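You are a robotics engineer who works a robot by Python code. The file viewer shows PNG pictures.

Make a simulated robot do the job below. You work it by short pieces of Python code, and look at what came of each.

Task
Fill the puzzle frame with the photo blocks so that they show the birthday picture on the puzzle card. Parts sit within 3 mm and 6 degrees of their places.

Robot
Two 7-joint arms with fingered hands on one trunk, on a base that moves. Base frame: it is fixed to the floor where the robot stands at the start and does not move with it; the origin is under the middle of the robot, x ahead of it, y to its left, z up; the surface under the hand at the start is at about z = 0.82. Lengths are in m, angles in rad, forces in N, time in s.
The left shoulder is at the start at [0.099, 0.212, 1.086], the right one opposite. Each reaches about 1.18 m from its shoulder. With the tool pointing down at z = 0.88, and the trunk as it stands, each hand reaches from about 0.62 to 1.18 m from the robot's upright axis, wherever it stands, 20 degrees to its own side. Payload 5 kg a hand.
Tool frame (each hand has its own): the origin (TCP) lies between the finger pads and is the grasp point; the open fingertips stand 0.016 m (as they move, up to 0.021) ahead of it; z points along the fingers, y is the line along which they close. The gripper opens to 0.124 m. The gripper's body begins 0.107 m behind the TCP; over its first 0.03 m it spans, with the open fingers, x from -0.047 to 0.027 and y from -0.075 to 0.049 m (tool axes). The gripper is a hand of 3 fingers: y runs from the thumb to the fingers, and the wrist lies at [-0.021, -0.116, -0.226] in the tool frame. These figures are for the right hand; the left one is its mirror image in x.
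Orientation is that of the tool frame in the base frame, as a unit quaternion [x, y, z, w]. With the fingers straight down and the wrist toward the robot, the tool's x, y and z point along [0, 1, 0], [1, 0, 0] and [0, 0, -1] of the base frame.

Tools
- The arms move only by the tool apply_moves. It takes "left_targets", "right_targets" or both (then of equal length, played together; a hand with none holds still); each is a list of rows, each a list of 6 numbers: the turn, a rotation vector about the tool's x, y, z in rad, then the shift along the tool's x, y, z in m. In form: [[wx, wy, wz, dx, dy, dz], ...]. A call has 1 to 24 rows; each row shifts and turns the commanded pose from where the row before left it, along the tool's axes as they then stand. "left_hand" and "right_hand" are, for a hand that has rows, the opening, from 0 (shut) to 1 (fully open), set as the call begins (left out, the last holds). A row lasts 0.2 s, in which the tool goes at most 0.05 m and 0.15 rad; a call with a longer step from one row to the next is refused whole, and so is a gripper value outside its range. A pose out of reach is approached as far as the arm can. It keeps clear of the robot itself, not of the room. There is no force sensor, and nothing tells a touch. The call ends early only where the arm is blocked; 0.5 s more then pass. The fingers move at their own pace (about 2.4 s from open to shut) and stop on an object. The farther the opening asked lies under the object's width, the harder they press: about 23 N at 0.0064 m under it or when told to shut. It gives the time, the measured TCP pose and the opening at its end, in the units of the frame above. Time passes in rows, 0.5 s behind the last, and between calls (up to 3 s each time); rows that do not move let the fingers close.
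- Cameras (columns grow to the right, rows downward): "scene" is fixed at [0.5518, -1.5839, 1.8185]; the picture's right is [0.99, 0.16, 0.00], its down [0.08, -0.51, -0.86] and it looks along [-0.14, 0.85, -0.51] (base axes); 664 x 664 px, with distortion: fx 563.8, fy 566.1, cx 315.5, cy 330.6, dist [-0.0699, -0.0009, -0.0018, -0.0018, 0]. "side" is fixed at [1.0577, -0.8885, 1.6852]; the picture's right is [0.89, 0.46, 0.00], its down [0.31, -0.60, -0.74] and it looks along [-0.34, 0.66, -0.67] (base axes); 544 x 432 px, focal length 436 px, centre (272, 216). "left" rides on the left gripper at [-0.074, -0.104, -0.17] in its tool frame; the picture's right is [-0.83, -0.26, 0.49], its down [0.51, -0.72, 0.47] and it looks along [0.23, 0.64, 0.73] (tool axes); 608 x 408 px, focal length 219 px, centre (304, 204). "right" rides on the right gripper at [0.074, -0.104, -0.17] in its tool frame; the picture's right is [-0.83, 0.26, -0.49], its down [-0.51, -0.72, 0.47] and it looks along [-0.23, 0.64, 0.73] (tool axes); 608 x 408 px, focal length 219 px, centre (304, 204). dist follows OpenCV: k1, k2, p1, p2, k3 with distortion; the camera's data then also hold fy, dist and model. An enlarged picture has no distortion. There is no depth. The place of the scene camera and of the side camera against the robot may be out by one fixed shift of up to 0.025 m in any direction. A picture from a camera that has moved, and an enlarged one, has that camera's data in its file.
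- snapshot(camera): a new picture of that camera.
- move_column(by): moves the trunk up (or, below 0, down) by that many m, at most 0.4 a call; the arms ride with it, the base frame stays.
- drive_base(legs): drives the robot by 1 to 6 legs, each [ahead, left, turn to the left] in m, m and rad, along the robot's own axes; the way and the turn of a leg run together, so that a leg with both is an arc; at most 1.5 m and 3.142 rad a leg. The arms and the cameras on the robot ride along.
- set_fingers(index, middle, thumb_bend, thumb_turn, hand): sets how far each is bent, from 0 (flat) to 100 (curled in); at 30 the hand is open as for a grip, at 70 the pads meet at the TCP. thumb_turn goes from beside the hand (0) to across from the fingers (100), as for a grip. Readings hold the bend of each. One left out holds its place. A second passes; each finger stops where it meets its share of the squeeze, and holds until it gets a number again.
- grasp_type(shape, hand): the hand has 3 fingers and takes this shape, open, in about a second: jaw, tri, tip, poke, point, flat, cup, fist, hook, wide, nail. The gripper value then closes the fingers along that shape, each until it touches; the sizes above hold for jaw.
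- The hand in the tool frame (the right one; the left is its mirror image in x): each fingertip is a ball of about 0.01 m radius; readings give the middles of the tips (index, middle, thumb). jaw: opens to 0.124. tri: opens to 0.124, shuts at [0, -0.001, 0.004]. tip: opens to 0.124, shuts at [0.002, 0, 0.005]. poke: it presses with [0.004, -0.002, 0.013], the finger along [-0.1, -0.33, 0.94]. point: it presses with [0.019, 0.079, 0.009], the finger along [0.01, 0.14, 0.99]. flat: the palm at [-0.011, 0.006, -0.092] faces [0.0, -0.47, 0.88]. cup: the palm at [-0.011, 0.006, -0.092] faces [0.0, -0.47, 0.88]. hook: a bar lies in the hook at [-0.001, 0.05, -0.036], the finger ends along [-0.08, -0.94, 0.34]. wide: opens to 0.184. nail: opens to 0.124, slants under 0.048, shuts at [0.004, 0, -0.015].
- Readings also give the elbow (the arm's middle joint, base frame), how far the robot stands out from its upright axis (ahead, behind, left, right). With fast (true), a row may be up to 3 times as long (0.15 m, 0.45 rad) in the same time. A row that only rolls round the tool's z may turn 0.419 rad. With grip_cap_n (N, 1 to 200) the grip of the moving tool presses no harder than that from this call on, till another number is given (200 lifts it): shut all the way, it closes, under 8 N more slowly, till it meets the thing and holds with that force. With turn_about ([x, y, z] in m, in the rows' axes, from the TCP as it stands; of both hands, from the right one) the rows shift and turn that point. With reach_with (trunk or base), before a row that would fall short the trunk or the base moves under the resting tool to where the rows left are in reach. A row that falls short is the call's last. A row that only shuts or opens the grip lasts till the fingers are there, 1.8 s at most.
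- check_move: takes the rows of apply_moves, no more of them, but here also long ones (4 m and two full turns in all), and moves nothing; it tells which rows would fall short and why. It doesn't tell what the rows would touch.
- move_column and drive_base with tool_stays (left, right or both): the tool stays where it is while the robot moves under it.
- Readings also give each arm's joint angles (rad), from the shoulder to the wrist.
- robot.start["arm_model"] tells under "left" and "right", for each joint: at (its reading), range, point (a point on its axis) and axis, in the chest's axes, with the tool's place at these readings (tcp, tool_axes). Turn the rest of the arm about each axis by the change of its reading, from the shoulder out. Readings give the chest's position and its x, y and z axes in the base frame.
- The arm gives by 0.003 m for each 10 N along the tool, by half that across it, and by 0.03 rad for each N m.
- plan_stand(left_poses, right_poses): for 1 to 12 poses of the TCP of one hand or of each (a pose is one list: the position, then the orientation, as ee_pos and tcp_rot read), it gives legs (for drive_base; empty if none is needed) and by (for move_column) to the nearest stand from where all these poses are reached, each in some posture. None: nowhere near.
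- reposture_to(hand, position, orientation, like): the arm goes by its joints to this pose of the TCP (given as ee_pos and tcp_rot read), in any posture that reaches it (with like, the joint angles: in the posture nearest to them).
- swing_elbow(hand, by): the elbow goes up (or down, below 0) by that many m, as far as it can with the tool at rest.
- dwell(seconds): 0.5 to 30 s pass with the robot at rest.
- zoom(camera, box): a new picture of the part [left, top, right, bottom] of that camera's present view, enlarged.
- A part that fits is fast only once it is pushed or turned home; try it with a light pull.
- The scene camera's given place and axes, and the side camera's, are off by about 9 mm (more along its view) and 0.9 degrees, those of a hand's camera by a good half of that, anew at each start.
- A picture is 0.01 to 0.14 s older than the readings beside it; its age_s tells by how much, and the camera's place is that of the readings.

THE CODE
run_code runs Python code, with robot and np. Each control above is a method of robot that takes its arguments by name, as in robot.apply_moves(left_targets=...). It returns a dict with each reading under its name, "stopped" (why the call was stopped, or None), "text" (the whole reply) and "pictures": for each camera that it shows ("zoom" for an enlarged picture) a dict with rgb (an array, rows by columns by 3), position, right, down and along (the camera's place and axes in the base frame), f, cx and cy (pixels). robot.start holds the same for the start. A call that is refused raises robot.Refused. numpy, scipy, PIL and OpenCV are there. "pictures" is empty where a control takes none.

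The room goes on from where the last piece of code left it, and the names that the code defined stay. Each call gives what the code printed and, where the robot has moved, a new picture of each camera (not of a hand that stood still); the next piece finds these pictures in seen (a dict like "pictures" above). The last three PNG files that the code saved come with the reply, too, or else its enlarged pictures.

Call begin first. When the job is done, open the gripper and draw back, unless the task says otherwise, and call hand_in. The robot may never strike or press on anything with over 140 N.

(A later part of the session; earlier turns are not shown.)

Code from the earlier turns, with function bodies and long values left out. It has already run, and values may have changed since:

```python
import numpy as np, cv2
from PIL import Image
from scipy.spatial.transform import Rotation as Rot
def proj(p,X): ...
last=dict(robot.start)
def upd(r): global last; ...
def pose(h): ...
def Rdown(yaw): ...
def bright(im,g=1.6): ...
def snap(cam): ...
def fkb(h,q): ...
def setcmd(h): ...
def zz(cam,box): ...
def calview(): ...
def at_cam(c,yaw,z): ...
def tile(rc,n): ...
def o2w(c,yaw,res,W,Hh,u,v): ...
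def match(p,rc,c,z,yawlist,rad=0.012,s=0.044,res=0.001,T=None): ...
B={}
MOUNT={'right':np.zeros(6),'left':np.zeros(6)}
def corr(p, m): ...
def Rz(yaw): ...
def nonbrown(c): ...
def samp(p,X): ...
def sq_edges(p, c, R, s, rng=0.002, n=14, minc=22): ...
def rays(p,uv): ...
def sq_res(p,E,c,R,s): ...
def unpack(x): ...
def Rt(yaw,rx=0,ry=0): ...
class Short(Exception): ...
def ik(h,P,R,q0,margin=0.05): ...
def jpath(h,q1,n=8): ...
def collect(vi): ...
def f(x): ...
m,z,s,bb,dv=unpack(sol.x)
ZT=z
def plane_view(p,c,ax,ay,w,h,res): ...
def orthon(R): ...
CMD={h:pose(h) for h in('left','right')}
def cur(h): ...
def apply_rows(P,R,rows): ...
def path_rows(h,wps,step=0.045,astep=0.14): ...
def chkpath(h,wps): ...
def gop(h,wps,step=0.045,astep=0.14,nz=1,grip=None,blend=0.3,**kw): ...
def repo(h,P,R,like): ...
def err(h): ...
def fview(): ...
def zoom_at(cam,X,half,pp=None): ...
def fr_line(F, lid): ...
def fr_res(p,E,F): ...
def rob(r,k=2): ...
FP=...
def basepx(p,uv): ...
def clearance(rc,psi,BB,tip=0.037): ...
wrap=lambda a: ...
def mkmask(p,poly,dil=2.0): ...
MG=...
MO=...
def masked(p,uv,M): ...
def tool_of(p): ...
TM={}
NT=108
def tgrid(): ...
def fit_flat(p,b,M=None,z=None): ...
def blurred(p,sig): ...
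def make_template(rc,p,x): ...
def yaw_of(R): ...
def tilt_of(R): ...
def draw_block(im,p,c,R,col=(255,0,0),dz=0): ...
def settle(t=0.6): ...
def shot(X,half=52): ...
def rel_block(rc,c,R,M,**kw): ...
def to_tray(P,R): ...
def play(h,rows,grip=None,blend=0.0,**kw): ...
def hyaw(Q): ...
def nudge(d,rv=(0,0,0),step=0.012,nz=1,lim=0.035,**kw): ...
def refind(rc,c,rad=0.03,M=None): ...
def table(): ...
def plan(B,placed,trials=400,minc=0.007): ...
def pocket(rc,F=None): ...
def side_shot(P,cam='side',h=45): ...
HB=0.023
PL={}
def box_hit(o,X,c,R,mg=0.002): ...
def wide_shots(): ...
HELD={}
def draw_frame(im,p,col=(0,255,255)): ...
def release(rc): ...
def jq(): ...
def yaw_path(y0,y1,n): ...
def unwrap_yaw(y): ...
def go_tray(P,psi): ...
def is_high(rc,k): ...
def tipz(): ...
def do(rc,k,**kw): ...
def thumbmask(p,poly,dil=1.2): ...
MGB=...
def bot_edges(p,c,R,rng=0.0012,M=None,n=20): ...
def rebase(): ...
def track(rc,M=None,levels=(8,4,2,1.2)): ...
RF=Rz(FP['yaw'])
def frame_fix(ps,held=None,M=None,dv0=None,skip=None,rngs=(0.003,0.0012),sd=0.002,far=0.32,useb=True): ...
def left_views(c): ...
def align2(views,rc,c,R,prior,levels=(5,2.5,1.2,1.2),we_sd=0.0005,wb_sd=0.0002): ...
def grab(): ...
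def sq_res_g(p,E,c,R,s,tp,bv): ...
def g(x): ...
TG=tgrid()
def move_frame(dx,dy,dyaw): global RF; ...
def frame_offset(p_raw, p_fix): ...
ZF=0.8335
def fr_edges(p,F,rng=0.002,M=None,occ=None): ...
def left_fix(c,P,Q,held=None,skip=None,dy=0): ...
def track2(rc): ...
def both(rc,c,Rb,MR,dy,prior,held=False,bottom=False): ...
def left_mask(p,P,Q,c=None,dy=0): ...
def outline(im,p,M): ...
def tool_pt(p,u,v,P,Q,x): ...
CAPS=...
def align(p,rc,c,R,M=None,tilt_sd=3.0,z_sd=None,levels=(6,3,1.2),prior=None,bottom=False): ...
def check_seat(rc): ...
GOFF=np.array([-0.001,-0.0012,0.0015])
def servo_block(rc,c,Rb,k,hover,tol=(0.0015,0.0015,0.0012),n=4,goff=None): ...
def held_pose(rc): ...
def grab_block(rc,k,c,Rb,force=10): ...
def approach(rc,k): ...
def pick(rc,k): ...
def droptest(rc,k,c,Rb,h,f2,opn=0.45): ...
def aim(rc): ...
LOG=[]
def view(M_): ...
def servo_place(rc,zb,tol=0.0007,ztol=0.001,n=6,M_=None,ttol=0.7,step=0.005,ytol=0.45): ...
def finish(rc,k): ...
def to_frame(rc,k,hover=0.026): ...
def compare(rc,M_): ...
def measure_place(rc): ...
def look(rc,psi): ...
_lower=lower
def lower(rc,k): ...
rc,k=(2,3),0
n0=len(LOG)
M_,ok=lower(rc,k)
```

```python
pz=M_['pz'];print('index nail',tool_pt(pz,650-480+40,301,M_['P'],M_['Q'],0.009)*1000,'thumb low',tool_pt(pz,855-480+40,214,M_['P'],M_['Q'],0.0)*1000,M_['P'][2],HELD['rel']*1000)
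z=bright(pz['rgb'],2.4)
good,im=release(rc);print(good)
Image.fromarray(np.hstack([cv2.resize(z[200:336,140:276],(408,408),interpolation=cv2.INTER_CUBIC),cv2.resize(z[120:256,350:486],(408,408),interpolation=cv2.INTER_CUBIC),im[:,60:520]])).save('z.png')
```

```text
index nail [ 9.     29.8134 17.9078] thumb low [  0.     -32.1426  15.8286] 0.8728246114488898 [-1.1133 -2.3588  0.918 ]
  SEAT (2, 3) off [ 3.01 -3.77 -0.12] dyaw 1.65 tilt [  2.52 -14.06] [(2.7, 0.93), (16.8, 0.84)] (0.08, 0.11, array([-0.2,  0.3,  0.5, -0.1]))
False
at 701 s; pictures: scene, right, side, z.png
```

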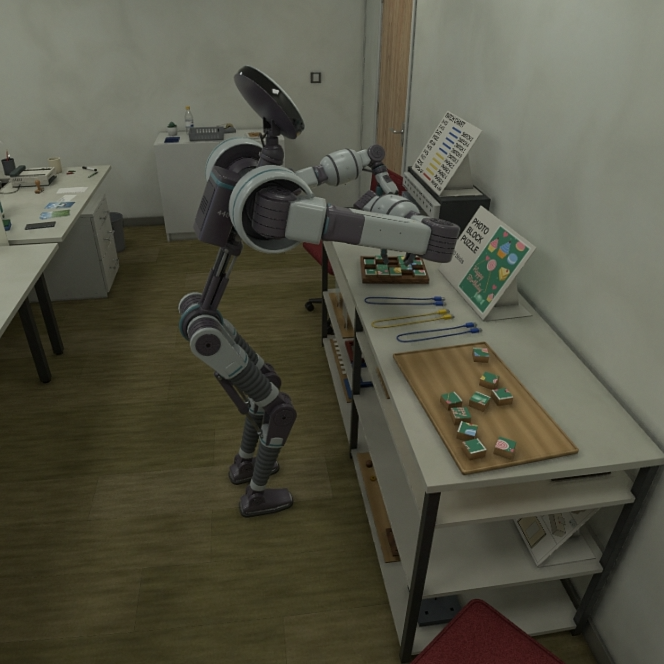

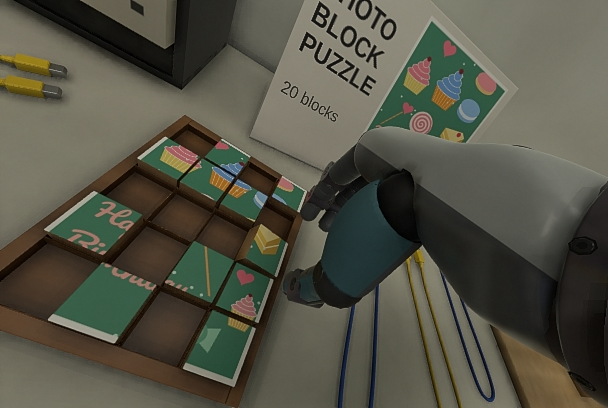

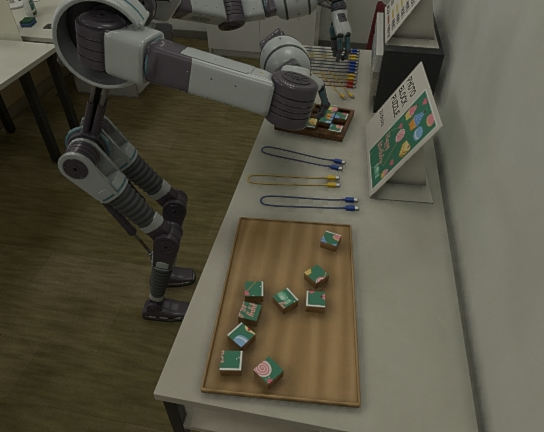

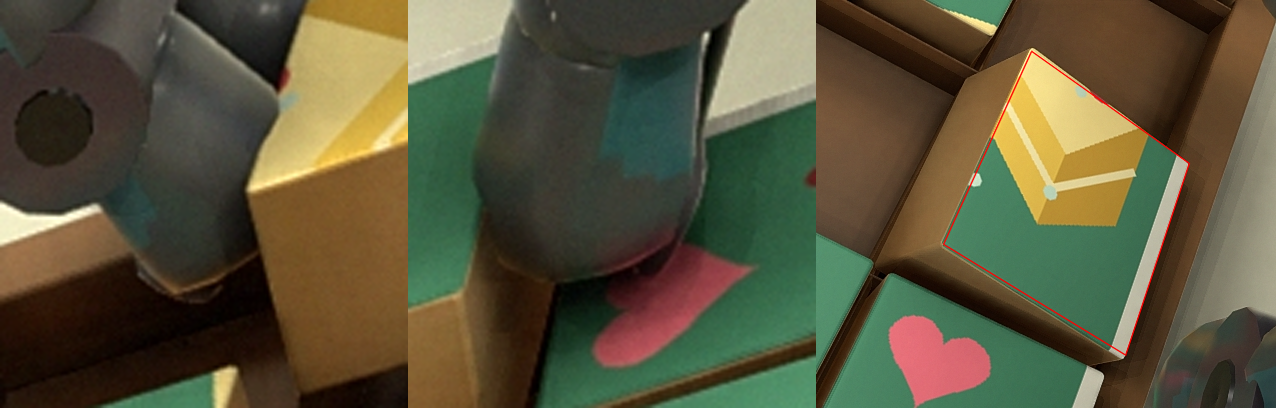

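```python
rc=(2,3);c0=pocket(rc)+[0,0,ZF+HB]
PL[rc]=(c0+RF@np.array([0,-0.003,0.005]),RF@Rot.from_euler('x',14,degrees=True).as_matrix())
for i in range(2):
    p,pz,c,Rb,P,Q,q,inf=both(rc,*PL[rc],MO,0.008,(3,3,3,5,5,3));PL[rc]=(c,Rb)
print(np.round((c-c0)@RF*1000,1),np.round(np.degrees(Rb[:,2]@RF)[:2],1),wrap(yaw_of(Rb)-FP['yaw']),q,inf)
for sx in(1,-1):
  for sy in(1,-1): print('bottom corner',sx,sy,np.round((c+Rb@np.array([sx*.022,sy*.022,-HB])-c0+[0,0,HB])@RF*1000,1))
im=bright(pz['rgb'],2).copy();draw_block(im,pz,c,Rb)
gop('right',[(np.array([0.50,0.56,0.915]),Rdown(25))]);settle()
r=upd(robot.grasp_type(shape='nail',hand='right'));ims=[im]
for g in(0.5,0.42,0.36,0.3):
    play('right',[[0]*6]*2,grip=g,grip_cap_n=10);print(g,last['right_grip_width'],last['right_fingertips'],last['right_bend'])
    if g in(0.42,0.36,0.3): ims.append(bright(zoom_at('left',pose('right')[0]+[0,0,0.015],70)['rgb'],2))
Image.fromarray(np.vstack([np.hstack(ims[:2]),np.hstack(ims[2:])])).save('z.png')
```

```text
[ 0.2 -2.6  5.1] [  0.5 -16.2] 1.7275175411497798 [{'rms': 1.9, 'vis': 0.93, 'e': {0: 0.05, 1: 0.2, 2: 0.01, 3: -0.03}}, {'rms': 2.6, 'vis': 0.82, 'e': {2: 0.31}}] (0.08, 0.1, array([-0.2,  0.3,  0.5, -0.1]))
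bottom corner 1 1 [21.3 25.6 12.2]
bottom corner 1 -1 [ 22.6 -16.5  -0.2]
bottom corner -1 1 [-22.7  24.3  12.3]
bottom corner -1 -1 [-21.4 -17.9  -0.2]
0.5 0.0622 [[0.0009, 0.0401, -0.0034], [-0.0133, -0.0039, -0.056], [-0.0001, -0.0407, -0.0059]] [53.0, 93.0, 45.0, 100.0]
0.42 0.0529 [[0.002, 0.0348, -0.0099], [-0.0138, -0.0038, -0.0567], [0.0024, -0.0363, -0.0135]] [60.0, 93.0, 43.0, 100.0]
0.36 0.0446 [[0.0026, 0.0322, -0.0155], [-0.0138, -0.0038, -0.0567], [0.0031, -0.033, -0.0166]] [66.0, 93.0, 46.0, 100.0]
0.3 0.0378 [[0.0041, 0.0283, -0.0149], [-0.0138, -0.0038, -0.0567], [0.0024, -0.0306, -0.0156]] [70.0, 93.0, 50.0, 100.0]
at 710 s; pictures: scene, right, side, z.png
```

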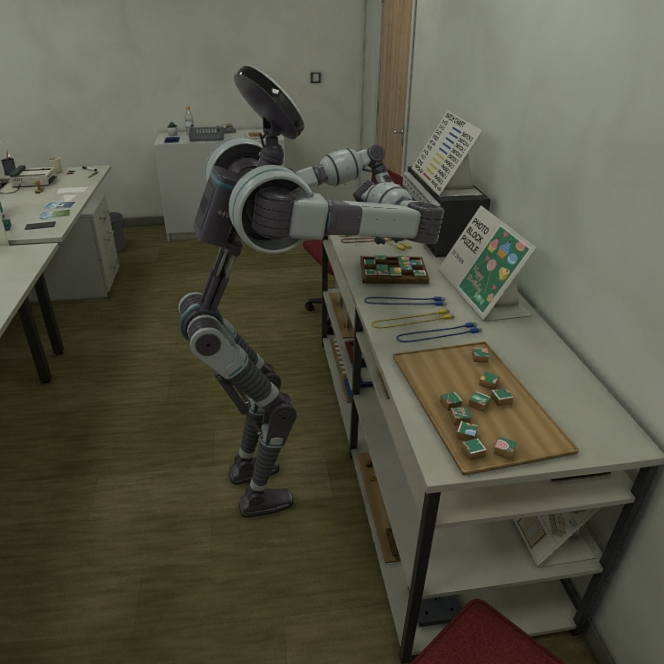

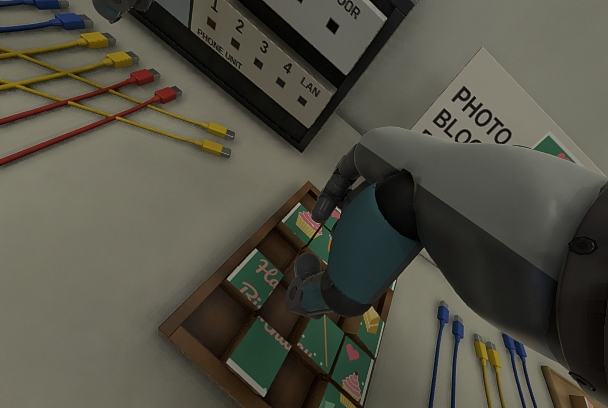

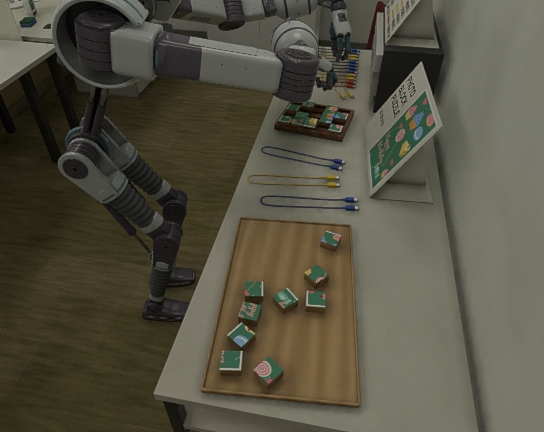

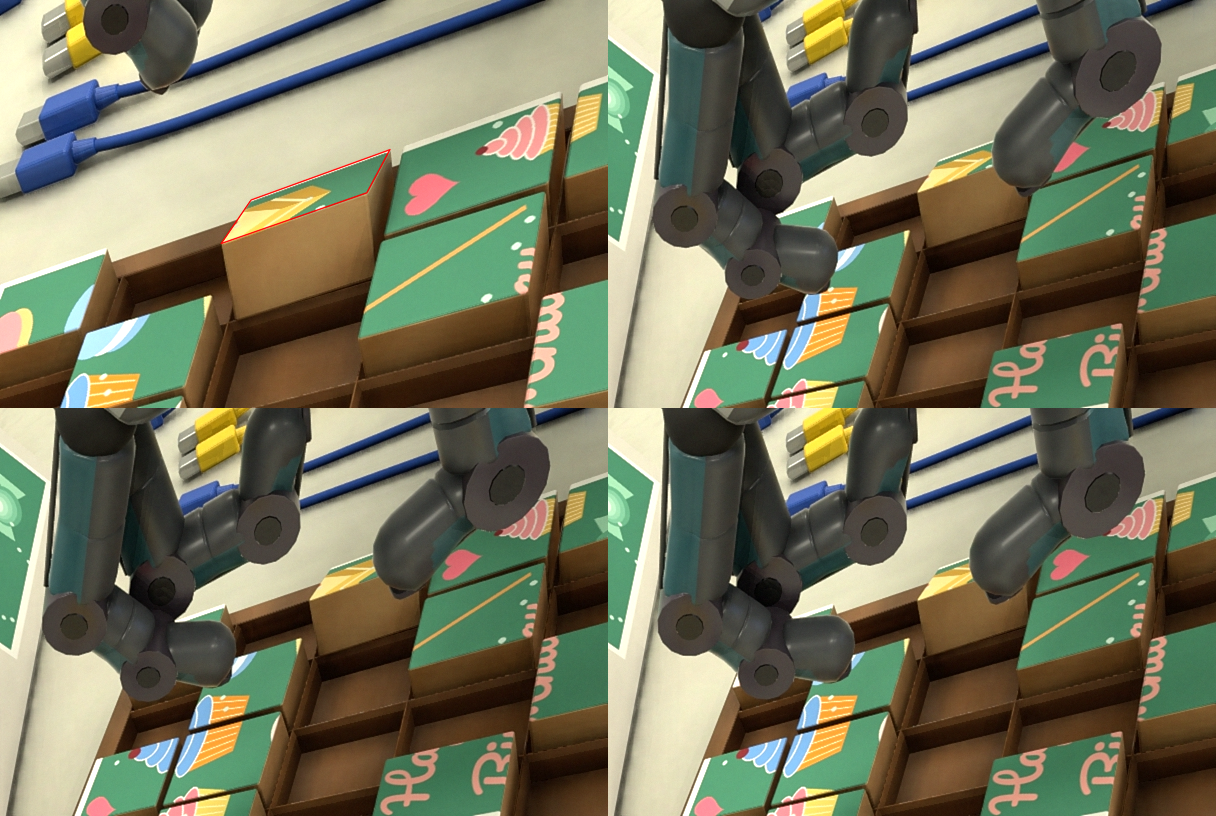

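```python
Pc=corr(snap('left'),MOUNT['left'])['position'];Pn=np.array([0.50,0.57,0.96])
d=Pc-Pn;d/=np.linalg.norm(d);yaw=np.degrees(np.arctan2(d[1],d[0]))-90;el=np.degrees(np.arcsin(d[2]))
Qn=Rt(yaw,0,el);print(yaw,el,Qn[:,0],d)
assert Qn[:,0]@d>0.999
gop('right',[(Pn,Qn)],astep=0.08,grip=0.36);settle()
def profile(tag):
    P,Q=pose('right');p=zoom_at('left',P-Q[:,2]*0.005,75)
    im=bright(plane_view(p,P+Q@np.array([0.003,0,-0.006]),-Q[:,1],-Q[:,2],0.12,0.05,0.0001),2.5)
    for y in range(-50,51,10): cv2.line(im,(600-y*10,480),(600-y*10,500),(255,0,0),1);cv2.putText(im,str(y),(590-y*10,475),0,0.45,(255,0,0))
    for z in range(-30,16,5): cv2.line(im,(590,310+z*10),(610,310+z*10),(255,0,0),1);cv2.putText(im,str(z),(612,314+z*10),0,0.45,(255,0,0))
    for t in last['right_fingertips']: cv2.circle(im,(int(600-t[1]*1e4),int(310+t[2]*1e4)),100,(0,255,255),1)
    print(tag,last['right_grip_width'],last['right_fingertips']);return im
im1=profile('nail')
upd(robot.grasp_type(shape='jaw',hand='right'));play('right',[[0]*6]*2,grip=0.33);settle()
im2=profile('jaw')
Image.fromarray(np.vstack([im1,im2])).save('z.png')
```

```text
27.66832104144717 24.61321825247319 [-0.4222  0.8052  0.4165] [-0.4222  0.8052  0.4165]
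nail 0.0451 [[0.0025, 0.0314, -0.0152], [-0.0132, -0.0037, -0.0557], [0.0023, -0.0329, -0.0166]]
jaw 0.0408 [[0.0084, 0.0289, 0.004], [-0.0148, 0.0293, 0.0045], [0.0002, -0.0314, 0.0026]]
at 716 s; pictures: scene, right, side, z.png
```

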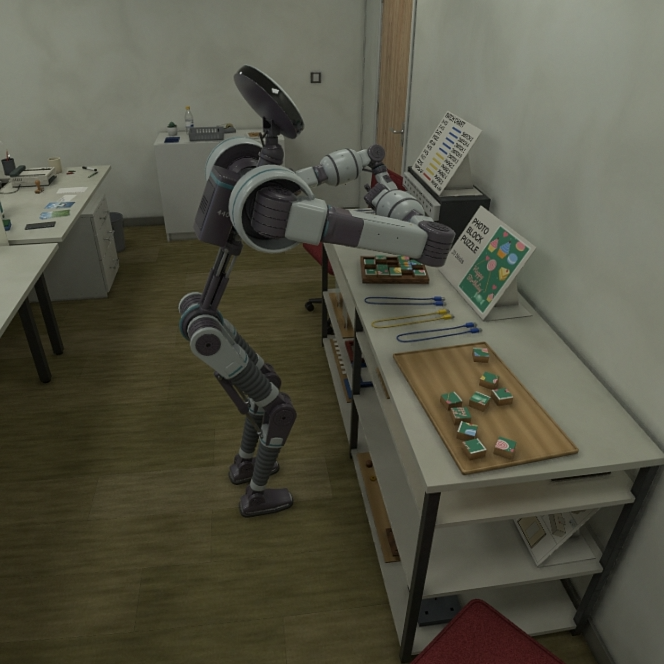

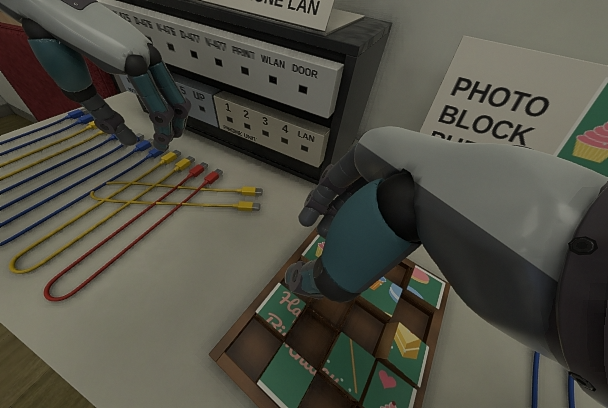

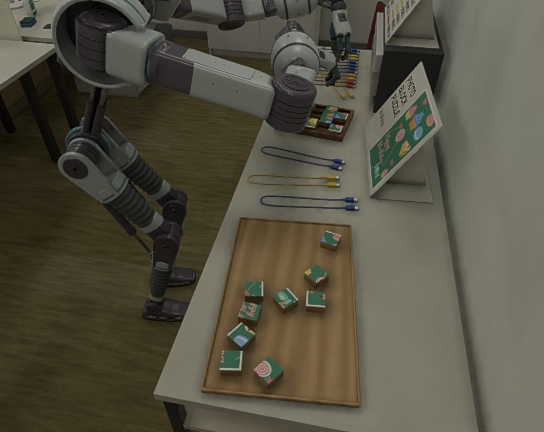

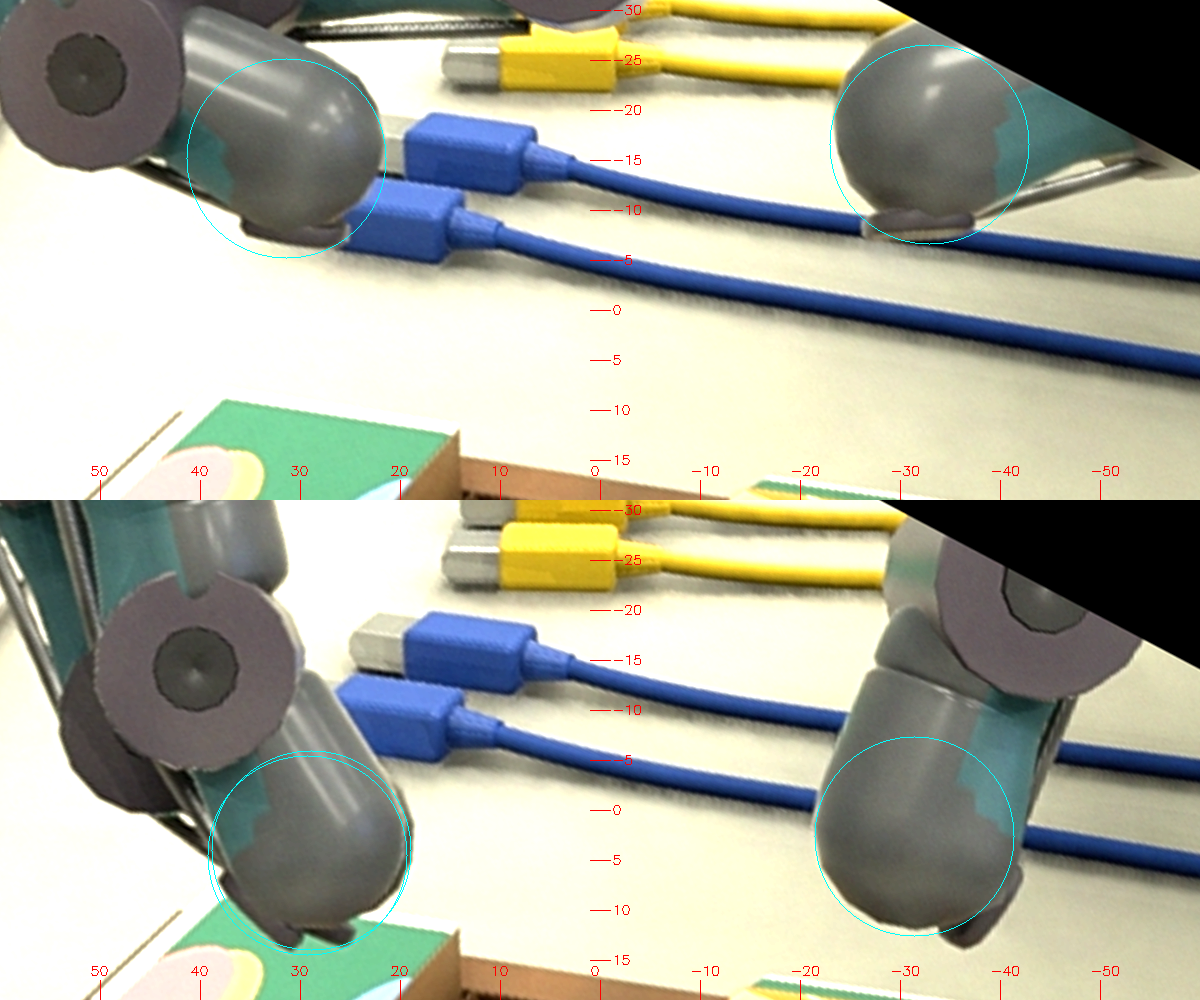

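```python
gop('right',[(np.array([0.53,0.48,0.96]),Rdown(20))],grip=0.45)
rc,k=(0,2),0
b=B[rc];psi=unwrap_yaw(b[2]+90*k)
go_tray(np.array([b[0],b[1],0.95])-Rdown(psi)[:,0]*0.035,psi)
p,x=look(rc,psi)
upd(robot.grasp_type(shape='nail',hand='right'))
c=np.array([x[0],x[1],ZT]);R=Rdown(x[2]+90*k)
gop('right',[(c-R@np.array([0.08,0,0.03]),R)],grip=0.37);settle()
BOXN=[236,200,376,200+140*408/608];NP={};ims=[]
for g in(0.3,0.37):
    play('right',[[0]*6]*2,grip=g);NP[g]=zz('right',BOXN);im=bright(NP[g]['rgb'],2.2).copy();print(last['right_grip_width'],last['right_fingertips'])
    pp=corr(NP[g],m);P,Q=tool_of(pp);draw_block(im,pp,P+Q@np.array([0.003,-0.001,-0.0085]),Q@Rdown(0).T);ims.append(im)
Image.fromarray(np.hstack(ims)).save('z.png')
```

```text
look ncc 0.9 [ 0.8224 -0.0862 92.97    0.8516] [24, 24, 24, 12] 0.018 moved [1.2 1. ] -0.0
0.0379 [[0.004, 0.0286, -0.0159], [-0.0127, -0.0038, -0.0568], [0.003, -0.0304, -0.016]]
0.0453 [[0.0032, 0.0325, -0.0152], [-0.0127, -0.0038, -0.0568], [0.0028, -0.0337, -0.0155]]
at 728 s; pictures: scene, right, side, z.png
```

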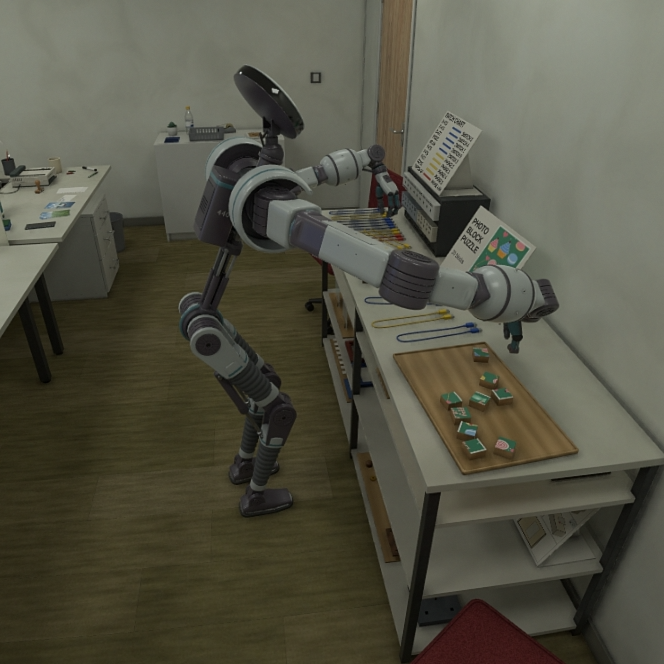

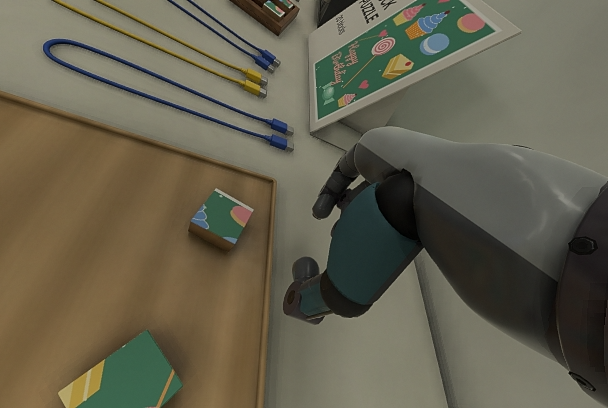

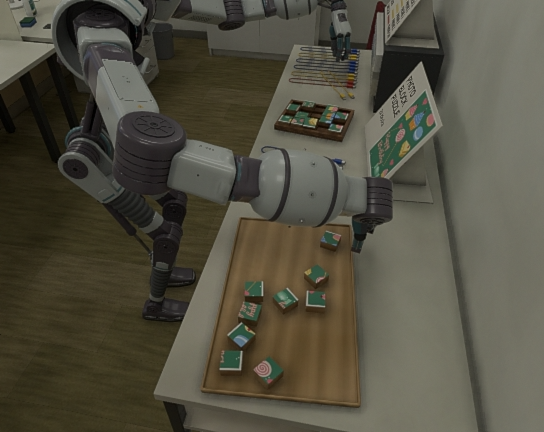

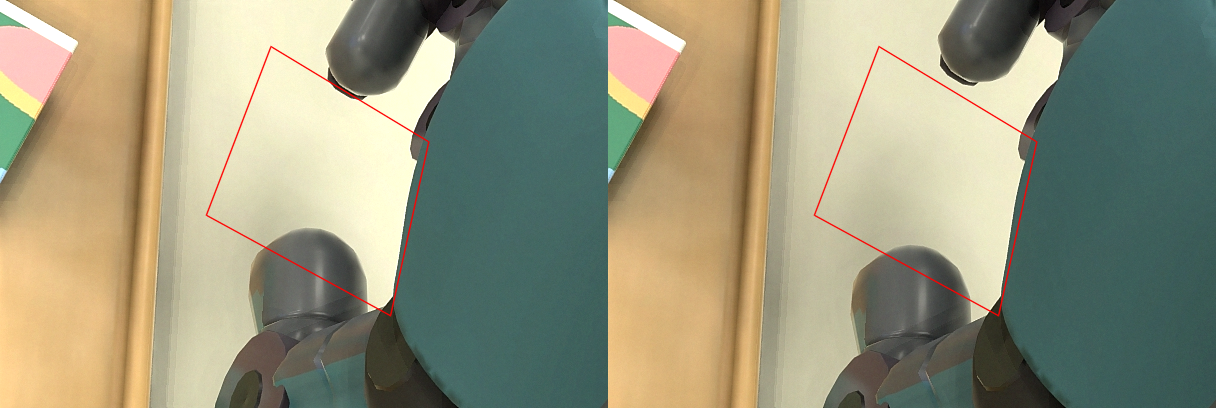

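```python
def polymask(p,polys,dil,extra=False):
    M=np.zeros((408*4,608*4),np.uint8)
    for poly in polys: cv2.fillPoly(M,[np.round(basepx(p,np.array(poly,float))*4).astype(np.int32)],1)
    cv2.fillPoly(M,[np.array([[608,150],[380,118],[345,135],[325,180],[314,200],[376,200],[376,294],[284,294],[278,312],[315,328],[365,320],[420,270],[608,408]],np.int32)*4],1)
    k=int(dil*4)*2+1
    return cv2.dilate(M,cv2.getStructuringElement(cv2.MORPH_ELLIPSE,(k,k)))
MN=polymask(NP[0.3],[[(352,0),(330,40),(326,70),(335,90),(355,100),(385,95),(405,75),(440,30),(455,0)],[(455,0),(452,75),(425,105),(410,150),(415,162),(403,230),(392,298),(367,308),(365,275),(345,240),(305,227),(268,240),(249,275),(252,310),(258,335),(230,365),(215,408),(608,408),(608,0)]],1.3)
CAPS_J=CAPS;CAPS_N=[[(0.003,-0.031,-0.016),(0.002,-0.058,-0.03),(0,-0.06,-0.07),(0,-0.04,-0.11)],[(0.004,0.028,-0.016),(0.005,0.046,-0.023),(0.008,0.062,-0.045),(0.012,0.04,-0.095)],[(-0.013,-0.004,-0.057),(-0.014,0.015,-0.045),(-0.015,0.042,-0.042),(-0.016,0.044,-0.099)]]
JAW=dict(MO=MO,MG=MG,MGB=MGB,CAPS=CAPS_J,GOFF=GOFF.copy())
NAIL=dict(MO=MN,MG=MN,MGB=MN,CAPS=CAPS_N,GOFF=np.array([0.003,-0.001,-0.0085]))
def mode(d): globals().update(d)
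mode(NAIL)
gop('right',[(c-R@(GOFF+[0,0,0.015]),R)],grip=0.37);settle()
VERB=True
p,c,Rb,rel=servo_block(rc,c,Rz(x[2]),k,0.009,tol=(0.001,0.001,0.002),n=6)
nudge(tool_of(p)[1]@(rel-GOFF),step=0.004);settle(0.5)
p,c,Rb,rel=servo_block(rc,c,Rb,k,0.0,tol=(0.0007,0.001,0.0004),n=10)
VERB=False
Rrel=tool_of(p)[1].T@Rb;print(rel*1000)
play('right',[[0]*6]*2,grip=0.0,grip_cap_n=6);settle(0.5);print(last['right_grip_width'],last['right_fingertips'])
def inhand(tag):
    global rel,Rrel
    P,Q=pose('right');p=shot(P+Q@rel);P,Q=tool_of(p);c1,Rb1,q=align(p,rc,P+Q@rel,Q@Rrel,MGB,prior=(3,3,3,3,3,3),bottom=True)
    rel=Q.T@(c1-P);Rrel=Q.T@Rb1;print(tag,np.round(rel*1000,2),'rot',np.round(np.degrees(Rot.from_matrix(Rrel@Rdown(90*k)).as_rotvec()),2),q['rms'],last['right_grip_width'],np.round(c1,4))
    im=bright(p['rgb']).copy();draw_block(im,p,c1,Rb1);return im
im1=inhand('closed')
nudge([0,0,0.005],step=0.0025);settle(0.5);im2=inhand('lifted')
settle(5);inhand('5 s')
ps=side_shot(pose('right')[0],'side',45)
Image.fromarray(np.hstack([im2,cv2.resize(bright(ps['rgb'],2),(514,408))])).save('z.png')
```

```text
rel err [1.6 1.9 3.8] dyaw -0.03 4.3
  rel err [-0.7  0.2  1. ] dyaw -0.02 3.8
  rel err [-0.1 -1.8  1. ] dyaw -0.02 3.6
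  rel err [ 0.3  0.1 -0.1] dyaw -0.04 3.4
[ 3.2783 -0.9256 -8.5655]
0.036 [[0.0032, 0.0274, -0.0148], [-0.0118, -0.0041, -0.0704], [0.0029, -0.0303, -0.0163]]
closed [ 3.65 -1.51 -8.62] rot [ 0.43  0.14 -1.21] 6.8 0.036 [ 0.8208 -0.0863  0.8527]
lifted [ 3.88 -1.76 -8.51] rot [ 0.6  -2.86 -1.19] 7.9 0.0362 [ 0.8203 -0.0866  0.8576]
5 s [ 4.02 -1.45 -8.26] rot [ 0.79 -3.81 -0.68] 7.3 0.0359 [ 0.8201 -0.0863  0.8573]
at 742 s; pictures: scene, right, side, z.png
```

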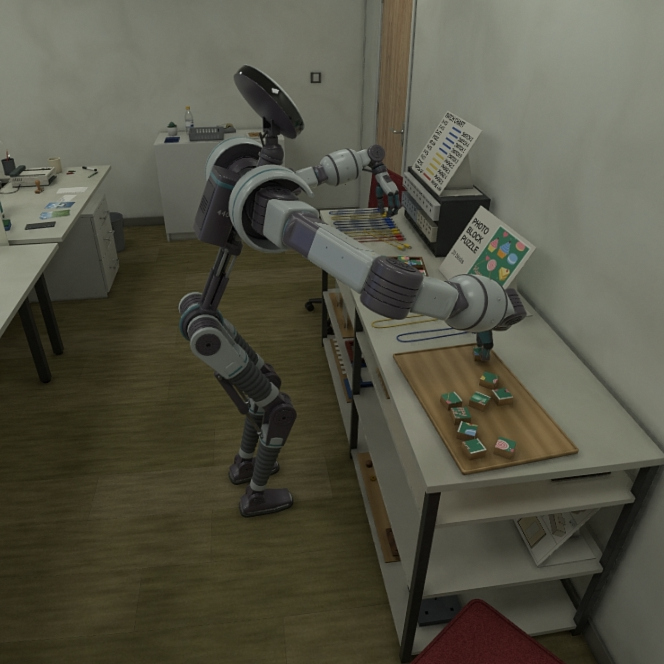

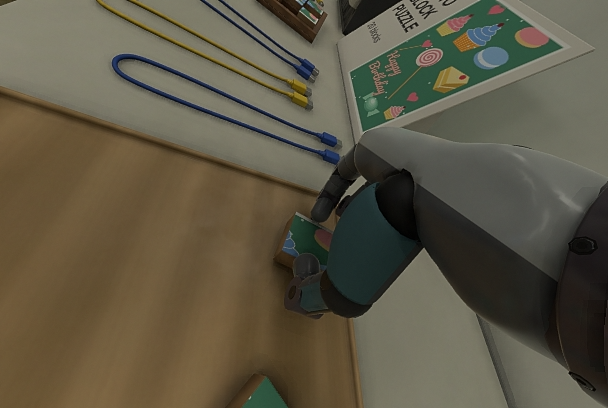

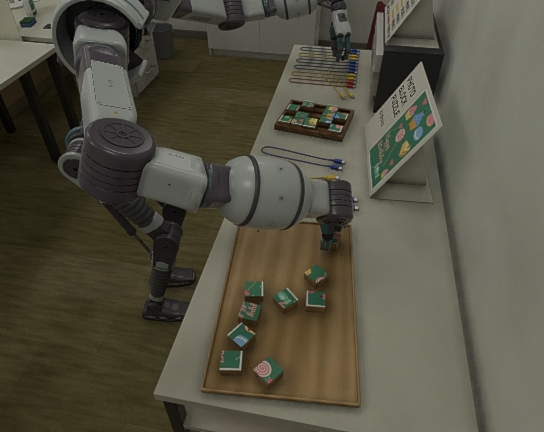

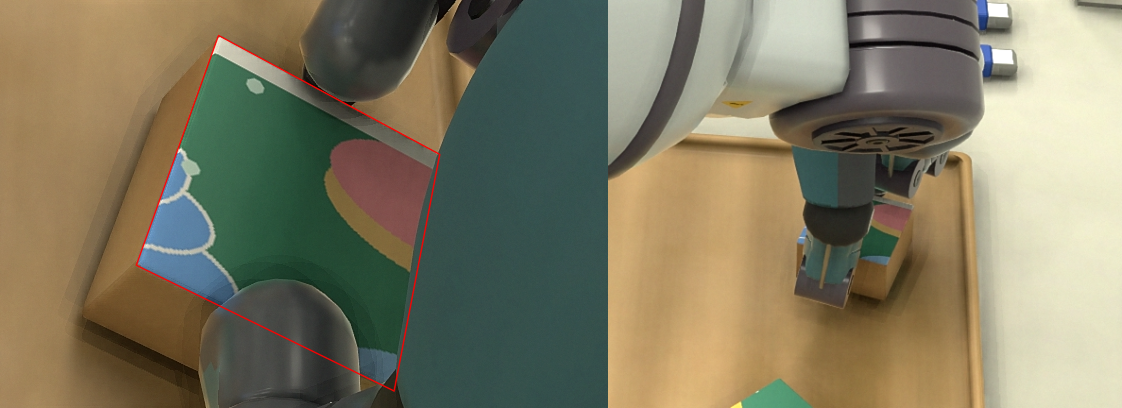

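```python
nudge([0,0,-0.0042],step=0.002);settle(0.5)
play('right',[[0]*6]*2,grip=0.37);settle(0.5)
NAIL['GOFF']=np.array([0.0029,-0.0013,-0.0088]);mode(NAIL)
P,Q=pose('right')
p,c,Rb,rel=servo_block(rc,P+Q@rel,Q@Rrel,k,0.0,tol=(0.0003,0.0008,0.0004),n=20)
Rrel=tool_of(p)[1].T@Rb;print(rel*1000)
play('right',[[0]*6]*2,grip=0.0,grip_cap_n=12);settle(0.5);print(last['right_grip_width'],last['right_fingertips'])
inhand('closed')
nudge([0,0,0.006],step=0.003);settle(0.5);inhand('lifted')
settle(5);inhand('5 s')
P,Q=CMD['right']
gop('right',[(P+[-0.07,-0.03,0],Q),(P+[-0.04,-0.02,0],Rz(-40)@Q),(P+[-0.05,-0.02,0],Q)],step=0.03,astep=0.12);settle();im=inhand('moved')
nudge([0,0,0],CMD['right'][1][:,1]*np.radians(4));settle();inhand('hand rolled +4');settle(5);inhand('5 s')
nudge([0,0,0],CMD['right'][1][:,1]*np.radians(-4));settle();im=inhand('rolled back')
Image.fromarray(im).save('z.png')
```

```text
[ 2.6851 -1.6532 -9.0276]
0.036 [[0.0043, 0.0278, -0.0139], [-0.0118, -0.0035, -0.0709], [0.0034, -0.0304, -0.0157]]
closed [ 2.84 -1.22 -8.99] rot [ 0.28 -0.38  0.26] 6.5 0.036 [ 0.8203 -0.0871  0.8525]
lifted [ 2.92 -1.3  -8.96] rot [ 0.44 -2.06  0.18] 7.0 0.0357 [ 0.8193 -0.0859  0.8574]
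5 s [ 2.94 -1.35 -9.03] rot [ 0.47 -2.07  0.19] 7.0 0.0357 [ 0.8192 -0.086   0.8573]
moved [ 2.95 -1.25 -8.52] rot [ 0.59 -4.61  0.09] 6.9 0.0357 [ 0.7701 -0.107   0.8579]
hand rolled +4 [ 3.04 -1.43 -8.73] rot [ 0.73 -4.89  0.15] 7.6 0.0357 [ 0.7702 -0.1075  0.8565]
5 s [ 3.07 -1.54 -8.88] rot [ 0.88 -5.24 -0.01] 7.7 0.0359 [ 0.7703 -0.1076  0.8567]
rolled back [ 2.96 -1.26 -8.45] rot [ 0.69 -5.45 -0.01] 7.0 0.0359 [ 0.7706 -0.1079  0.8567]
at 769 s; pictures: scene, right, side, z.png
```

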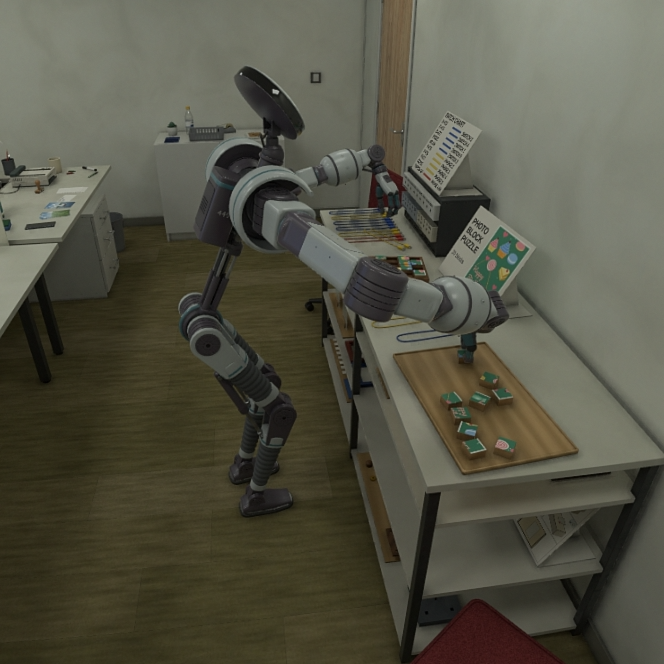

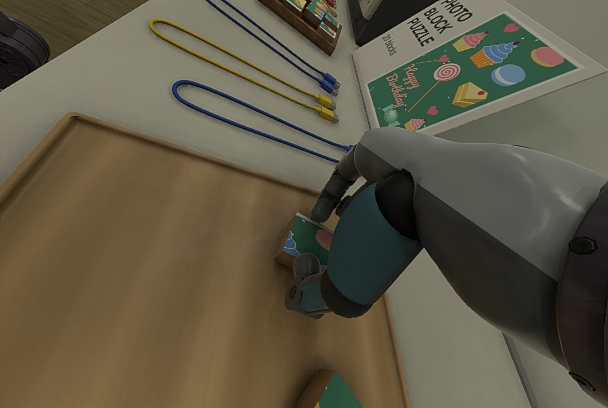

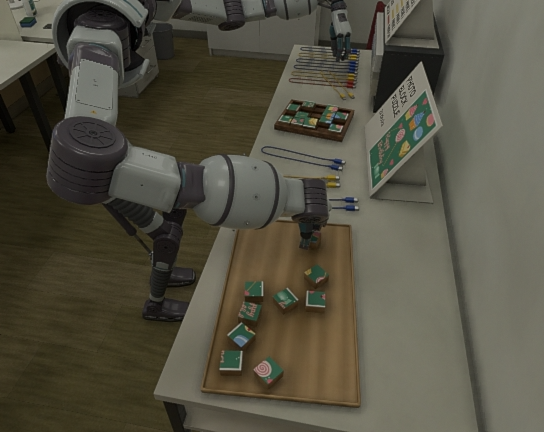

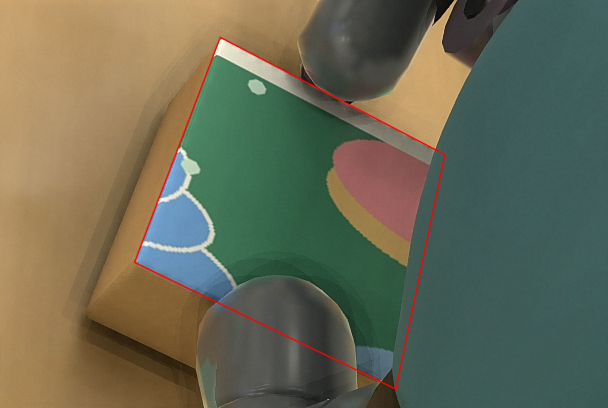

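```python
P,Q=pose('right');p=shot(P+Q@rel);P,Q=tool_of(p);c1,Rb1,q=align(p,rc,P+Q@rel,Q@Rrel,MGB,prior=(3,3,3,3,3,3),bottom=True);print(q)
I=samp(blurred(p,0.8),c1+TG@Rb1.T)[0];T=TM[rc];mk=masked(p,proj(p,(c1+TG@Rb1.T).reshape(-1,3)),MN).reshape(NT,NT)
ratio=np.clip(I.mean(-1)/T.mean(-1)*160,0,255);ratio[mk]=0
dbg=cv2.resize(np.hstack([bright(T),bright(I),np.repeat(ratio[...,None],3,-1).astype(np.uint8)]),None,fx=3,fy=3,interpolation=cv2.INTER_NEAREST)
HELD.update(rel0=Q.T@(c1-P),Rrel0=Q.T@Rb1,rel=Q.T@(c1-P),Rrel=Q.T@Rb1,rc=rc,k=k);del B[rc]
def to_frame(rc,k,hover=0.03):
    rel,Rrel=HELD['rel'],HELD['Rrel']
    Q=Rz(FP['yaw'])@Rrel.T
    assert abs(wrap(hyaw(Q)-FP['yaw']-90*k))<6 and Q[2,2]<-0.99
    c=pocket(rc)+[0,0,FP['zr']+HB+hover];P=c-Q@rel
    p0,R0=CMD['right'];y0=unwrap_yaw(hyaw(R0));y1=hyaw(Q);ym=np.clip(y0,0,80);Ry=lambda y:Rz(y-y1)@Q
    wps=[([p0[0],p0[1],0.91],R0)]
    if p0[1]<-0.15: wps.append(([0.75,-0.15,0.92],Ry(np.clip(y0,-20,80))))
    wps+=[([0.70,0.0,0.92],Ry(ym)),([0.63,0.22,0.92],Ry((ym+y1)/2)),([min(P[0],0.58),P[1]-0.02,0.92],Q),(P,Q)]
    gop('right',wps,step=0.022,astep=0.08);settle()
to_frame(rc,k)
rel,Rrel=HELD['rel'],HELD['Rrel'];im=inhand('at frame');print(*jq())
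Image.fromarray(np.vstack([np.pad(dbg,((0,0),(0,1216-dbg.shape[1]),(0,0))),np.hstack([im,bright(zoom_at('left',pose('right')[0],51)['rgb'],2)])])).save('z.png')
```

```text
{'rms': 6.9, 'vis': 0.73, 'e': {0: -0.0, 1: -0.02, 2: 0.0}}
at frame [ 2.93 -0.93 -7.7 ] rot [ 0.7  -8.52  0.19] 7.3 0.0358 [0.619  0.4927 0.8978]
[ 1.75  0.27 -1.63  1.7   0.67 -1.58  1.88] [0.64 0.01 1.16]
at 777 s; pictures: scene, right, side, z.png
```

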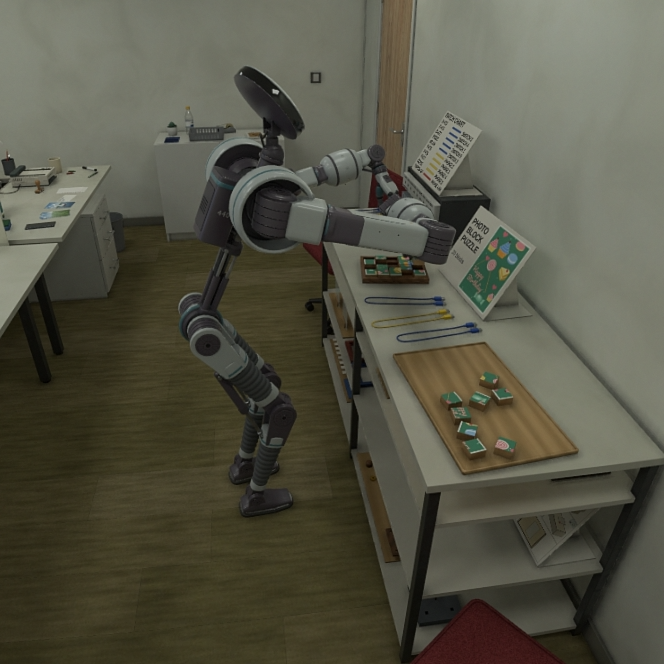

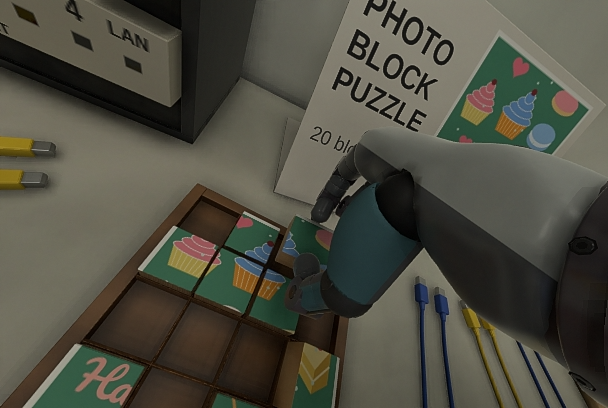

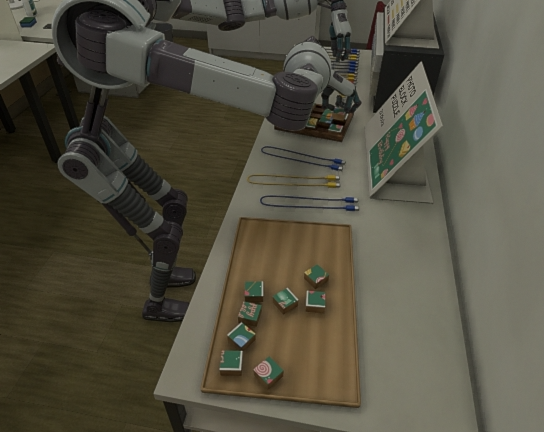

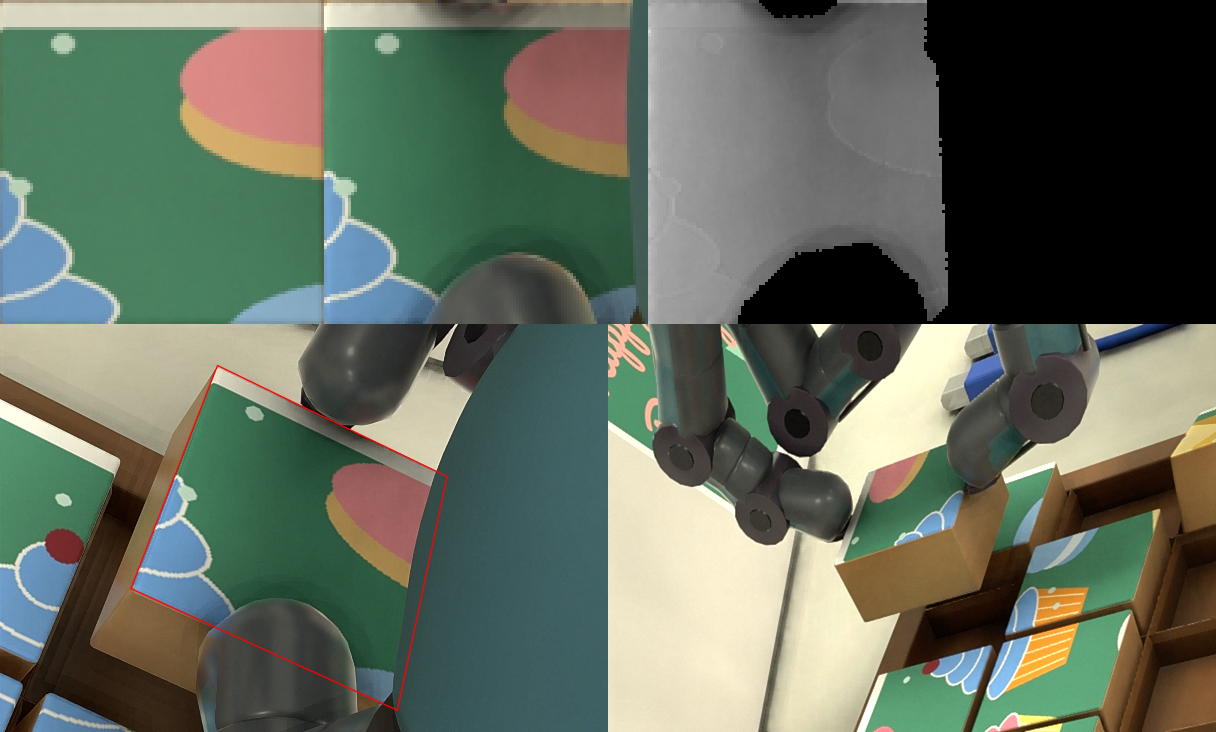

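```python
ZP=ZF+HB+0.0235   # top of a block that rests on seated ones
P,Q=pose('right');Qn=Rz(FP['yaw'])@Rrel.T
cp=(pocket((1,1))+pocket((1,2)))/2+[0,0,ZP]
gop('right',[(cp+[0,0,0.006]-Qn@rel,Qn)],step=0.008,astep=0.02);settle()
inhand('over plateau')
P,Q=pose('right');cz=(P+Q@rel)[2]
nudge([0,0,ZP+0.0003-cz],step=0.002);settle(0.5);im=inhand('down')
play('right',[[0]*6]*2,grip=0.37);settle(0.5);im2=inhand('open')
Image.fromarray(np.hstack([im2,bright(zoom_at('left',pose('right')[0],51)['rgb'],2)])).save('z.png')
```

```text
over plateau [ 2.97 -1.   -7.8 ] rot [ 0.78 -8.77  0.28] 8.0 0.0358 [0.5721 0.5064 0.8846]
down [ 3.15 -1.24 -8.32] rot [ 1.1  -8.48  0.41] 8.0 0.0358 [0.5711 0.5065 0.8805]
open [ 2.86 -0.67 -7.93] rot [ 0.71 -8.59  0.34] 3.7 0.0467 [0.5717 0.5064 0.8798]
at 783 s; pictures: scene, right, side, z.png
```

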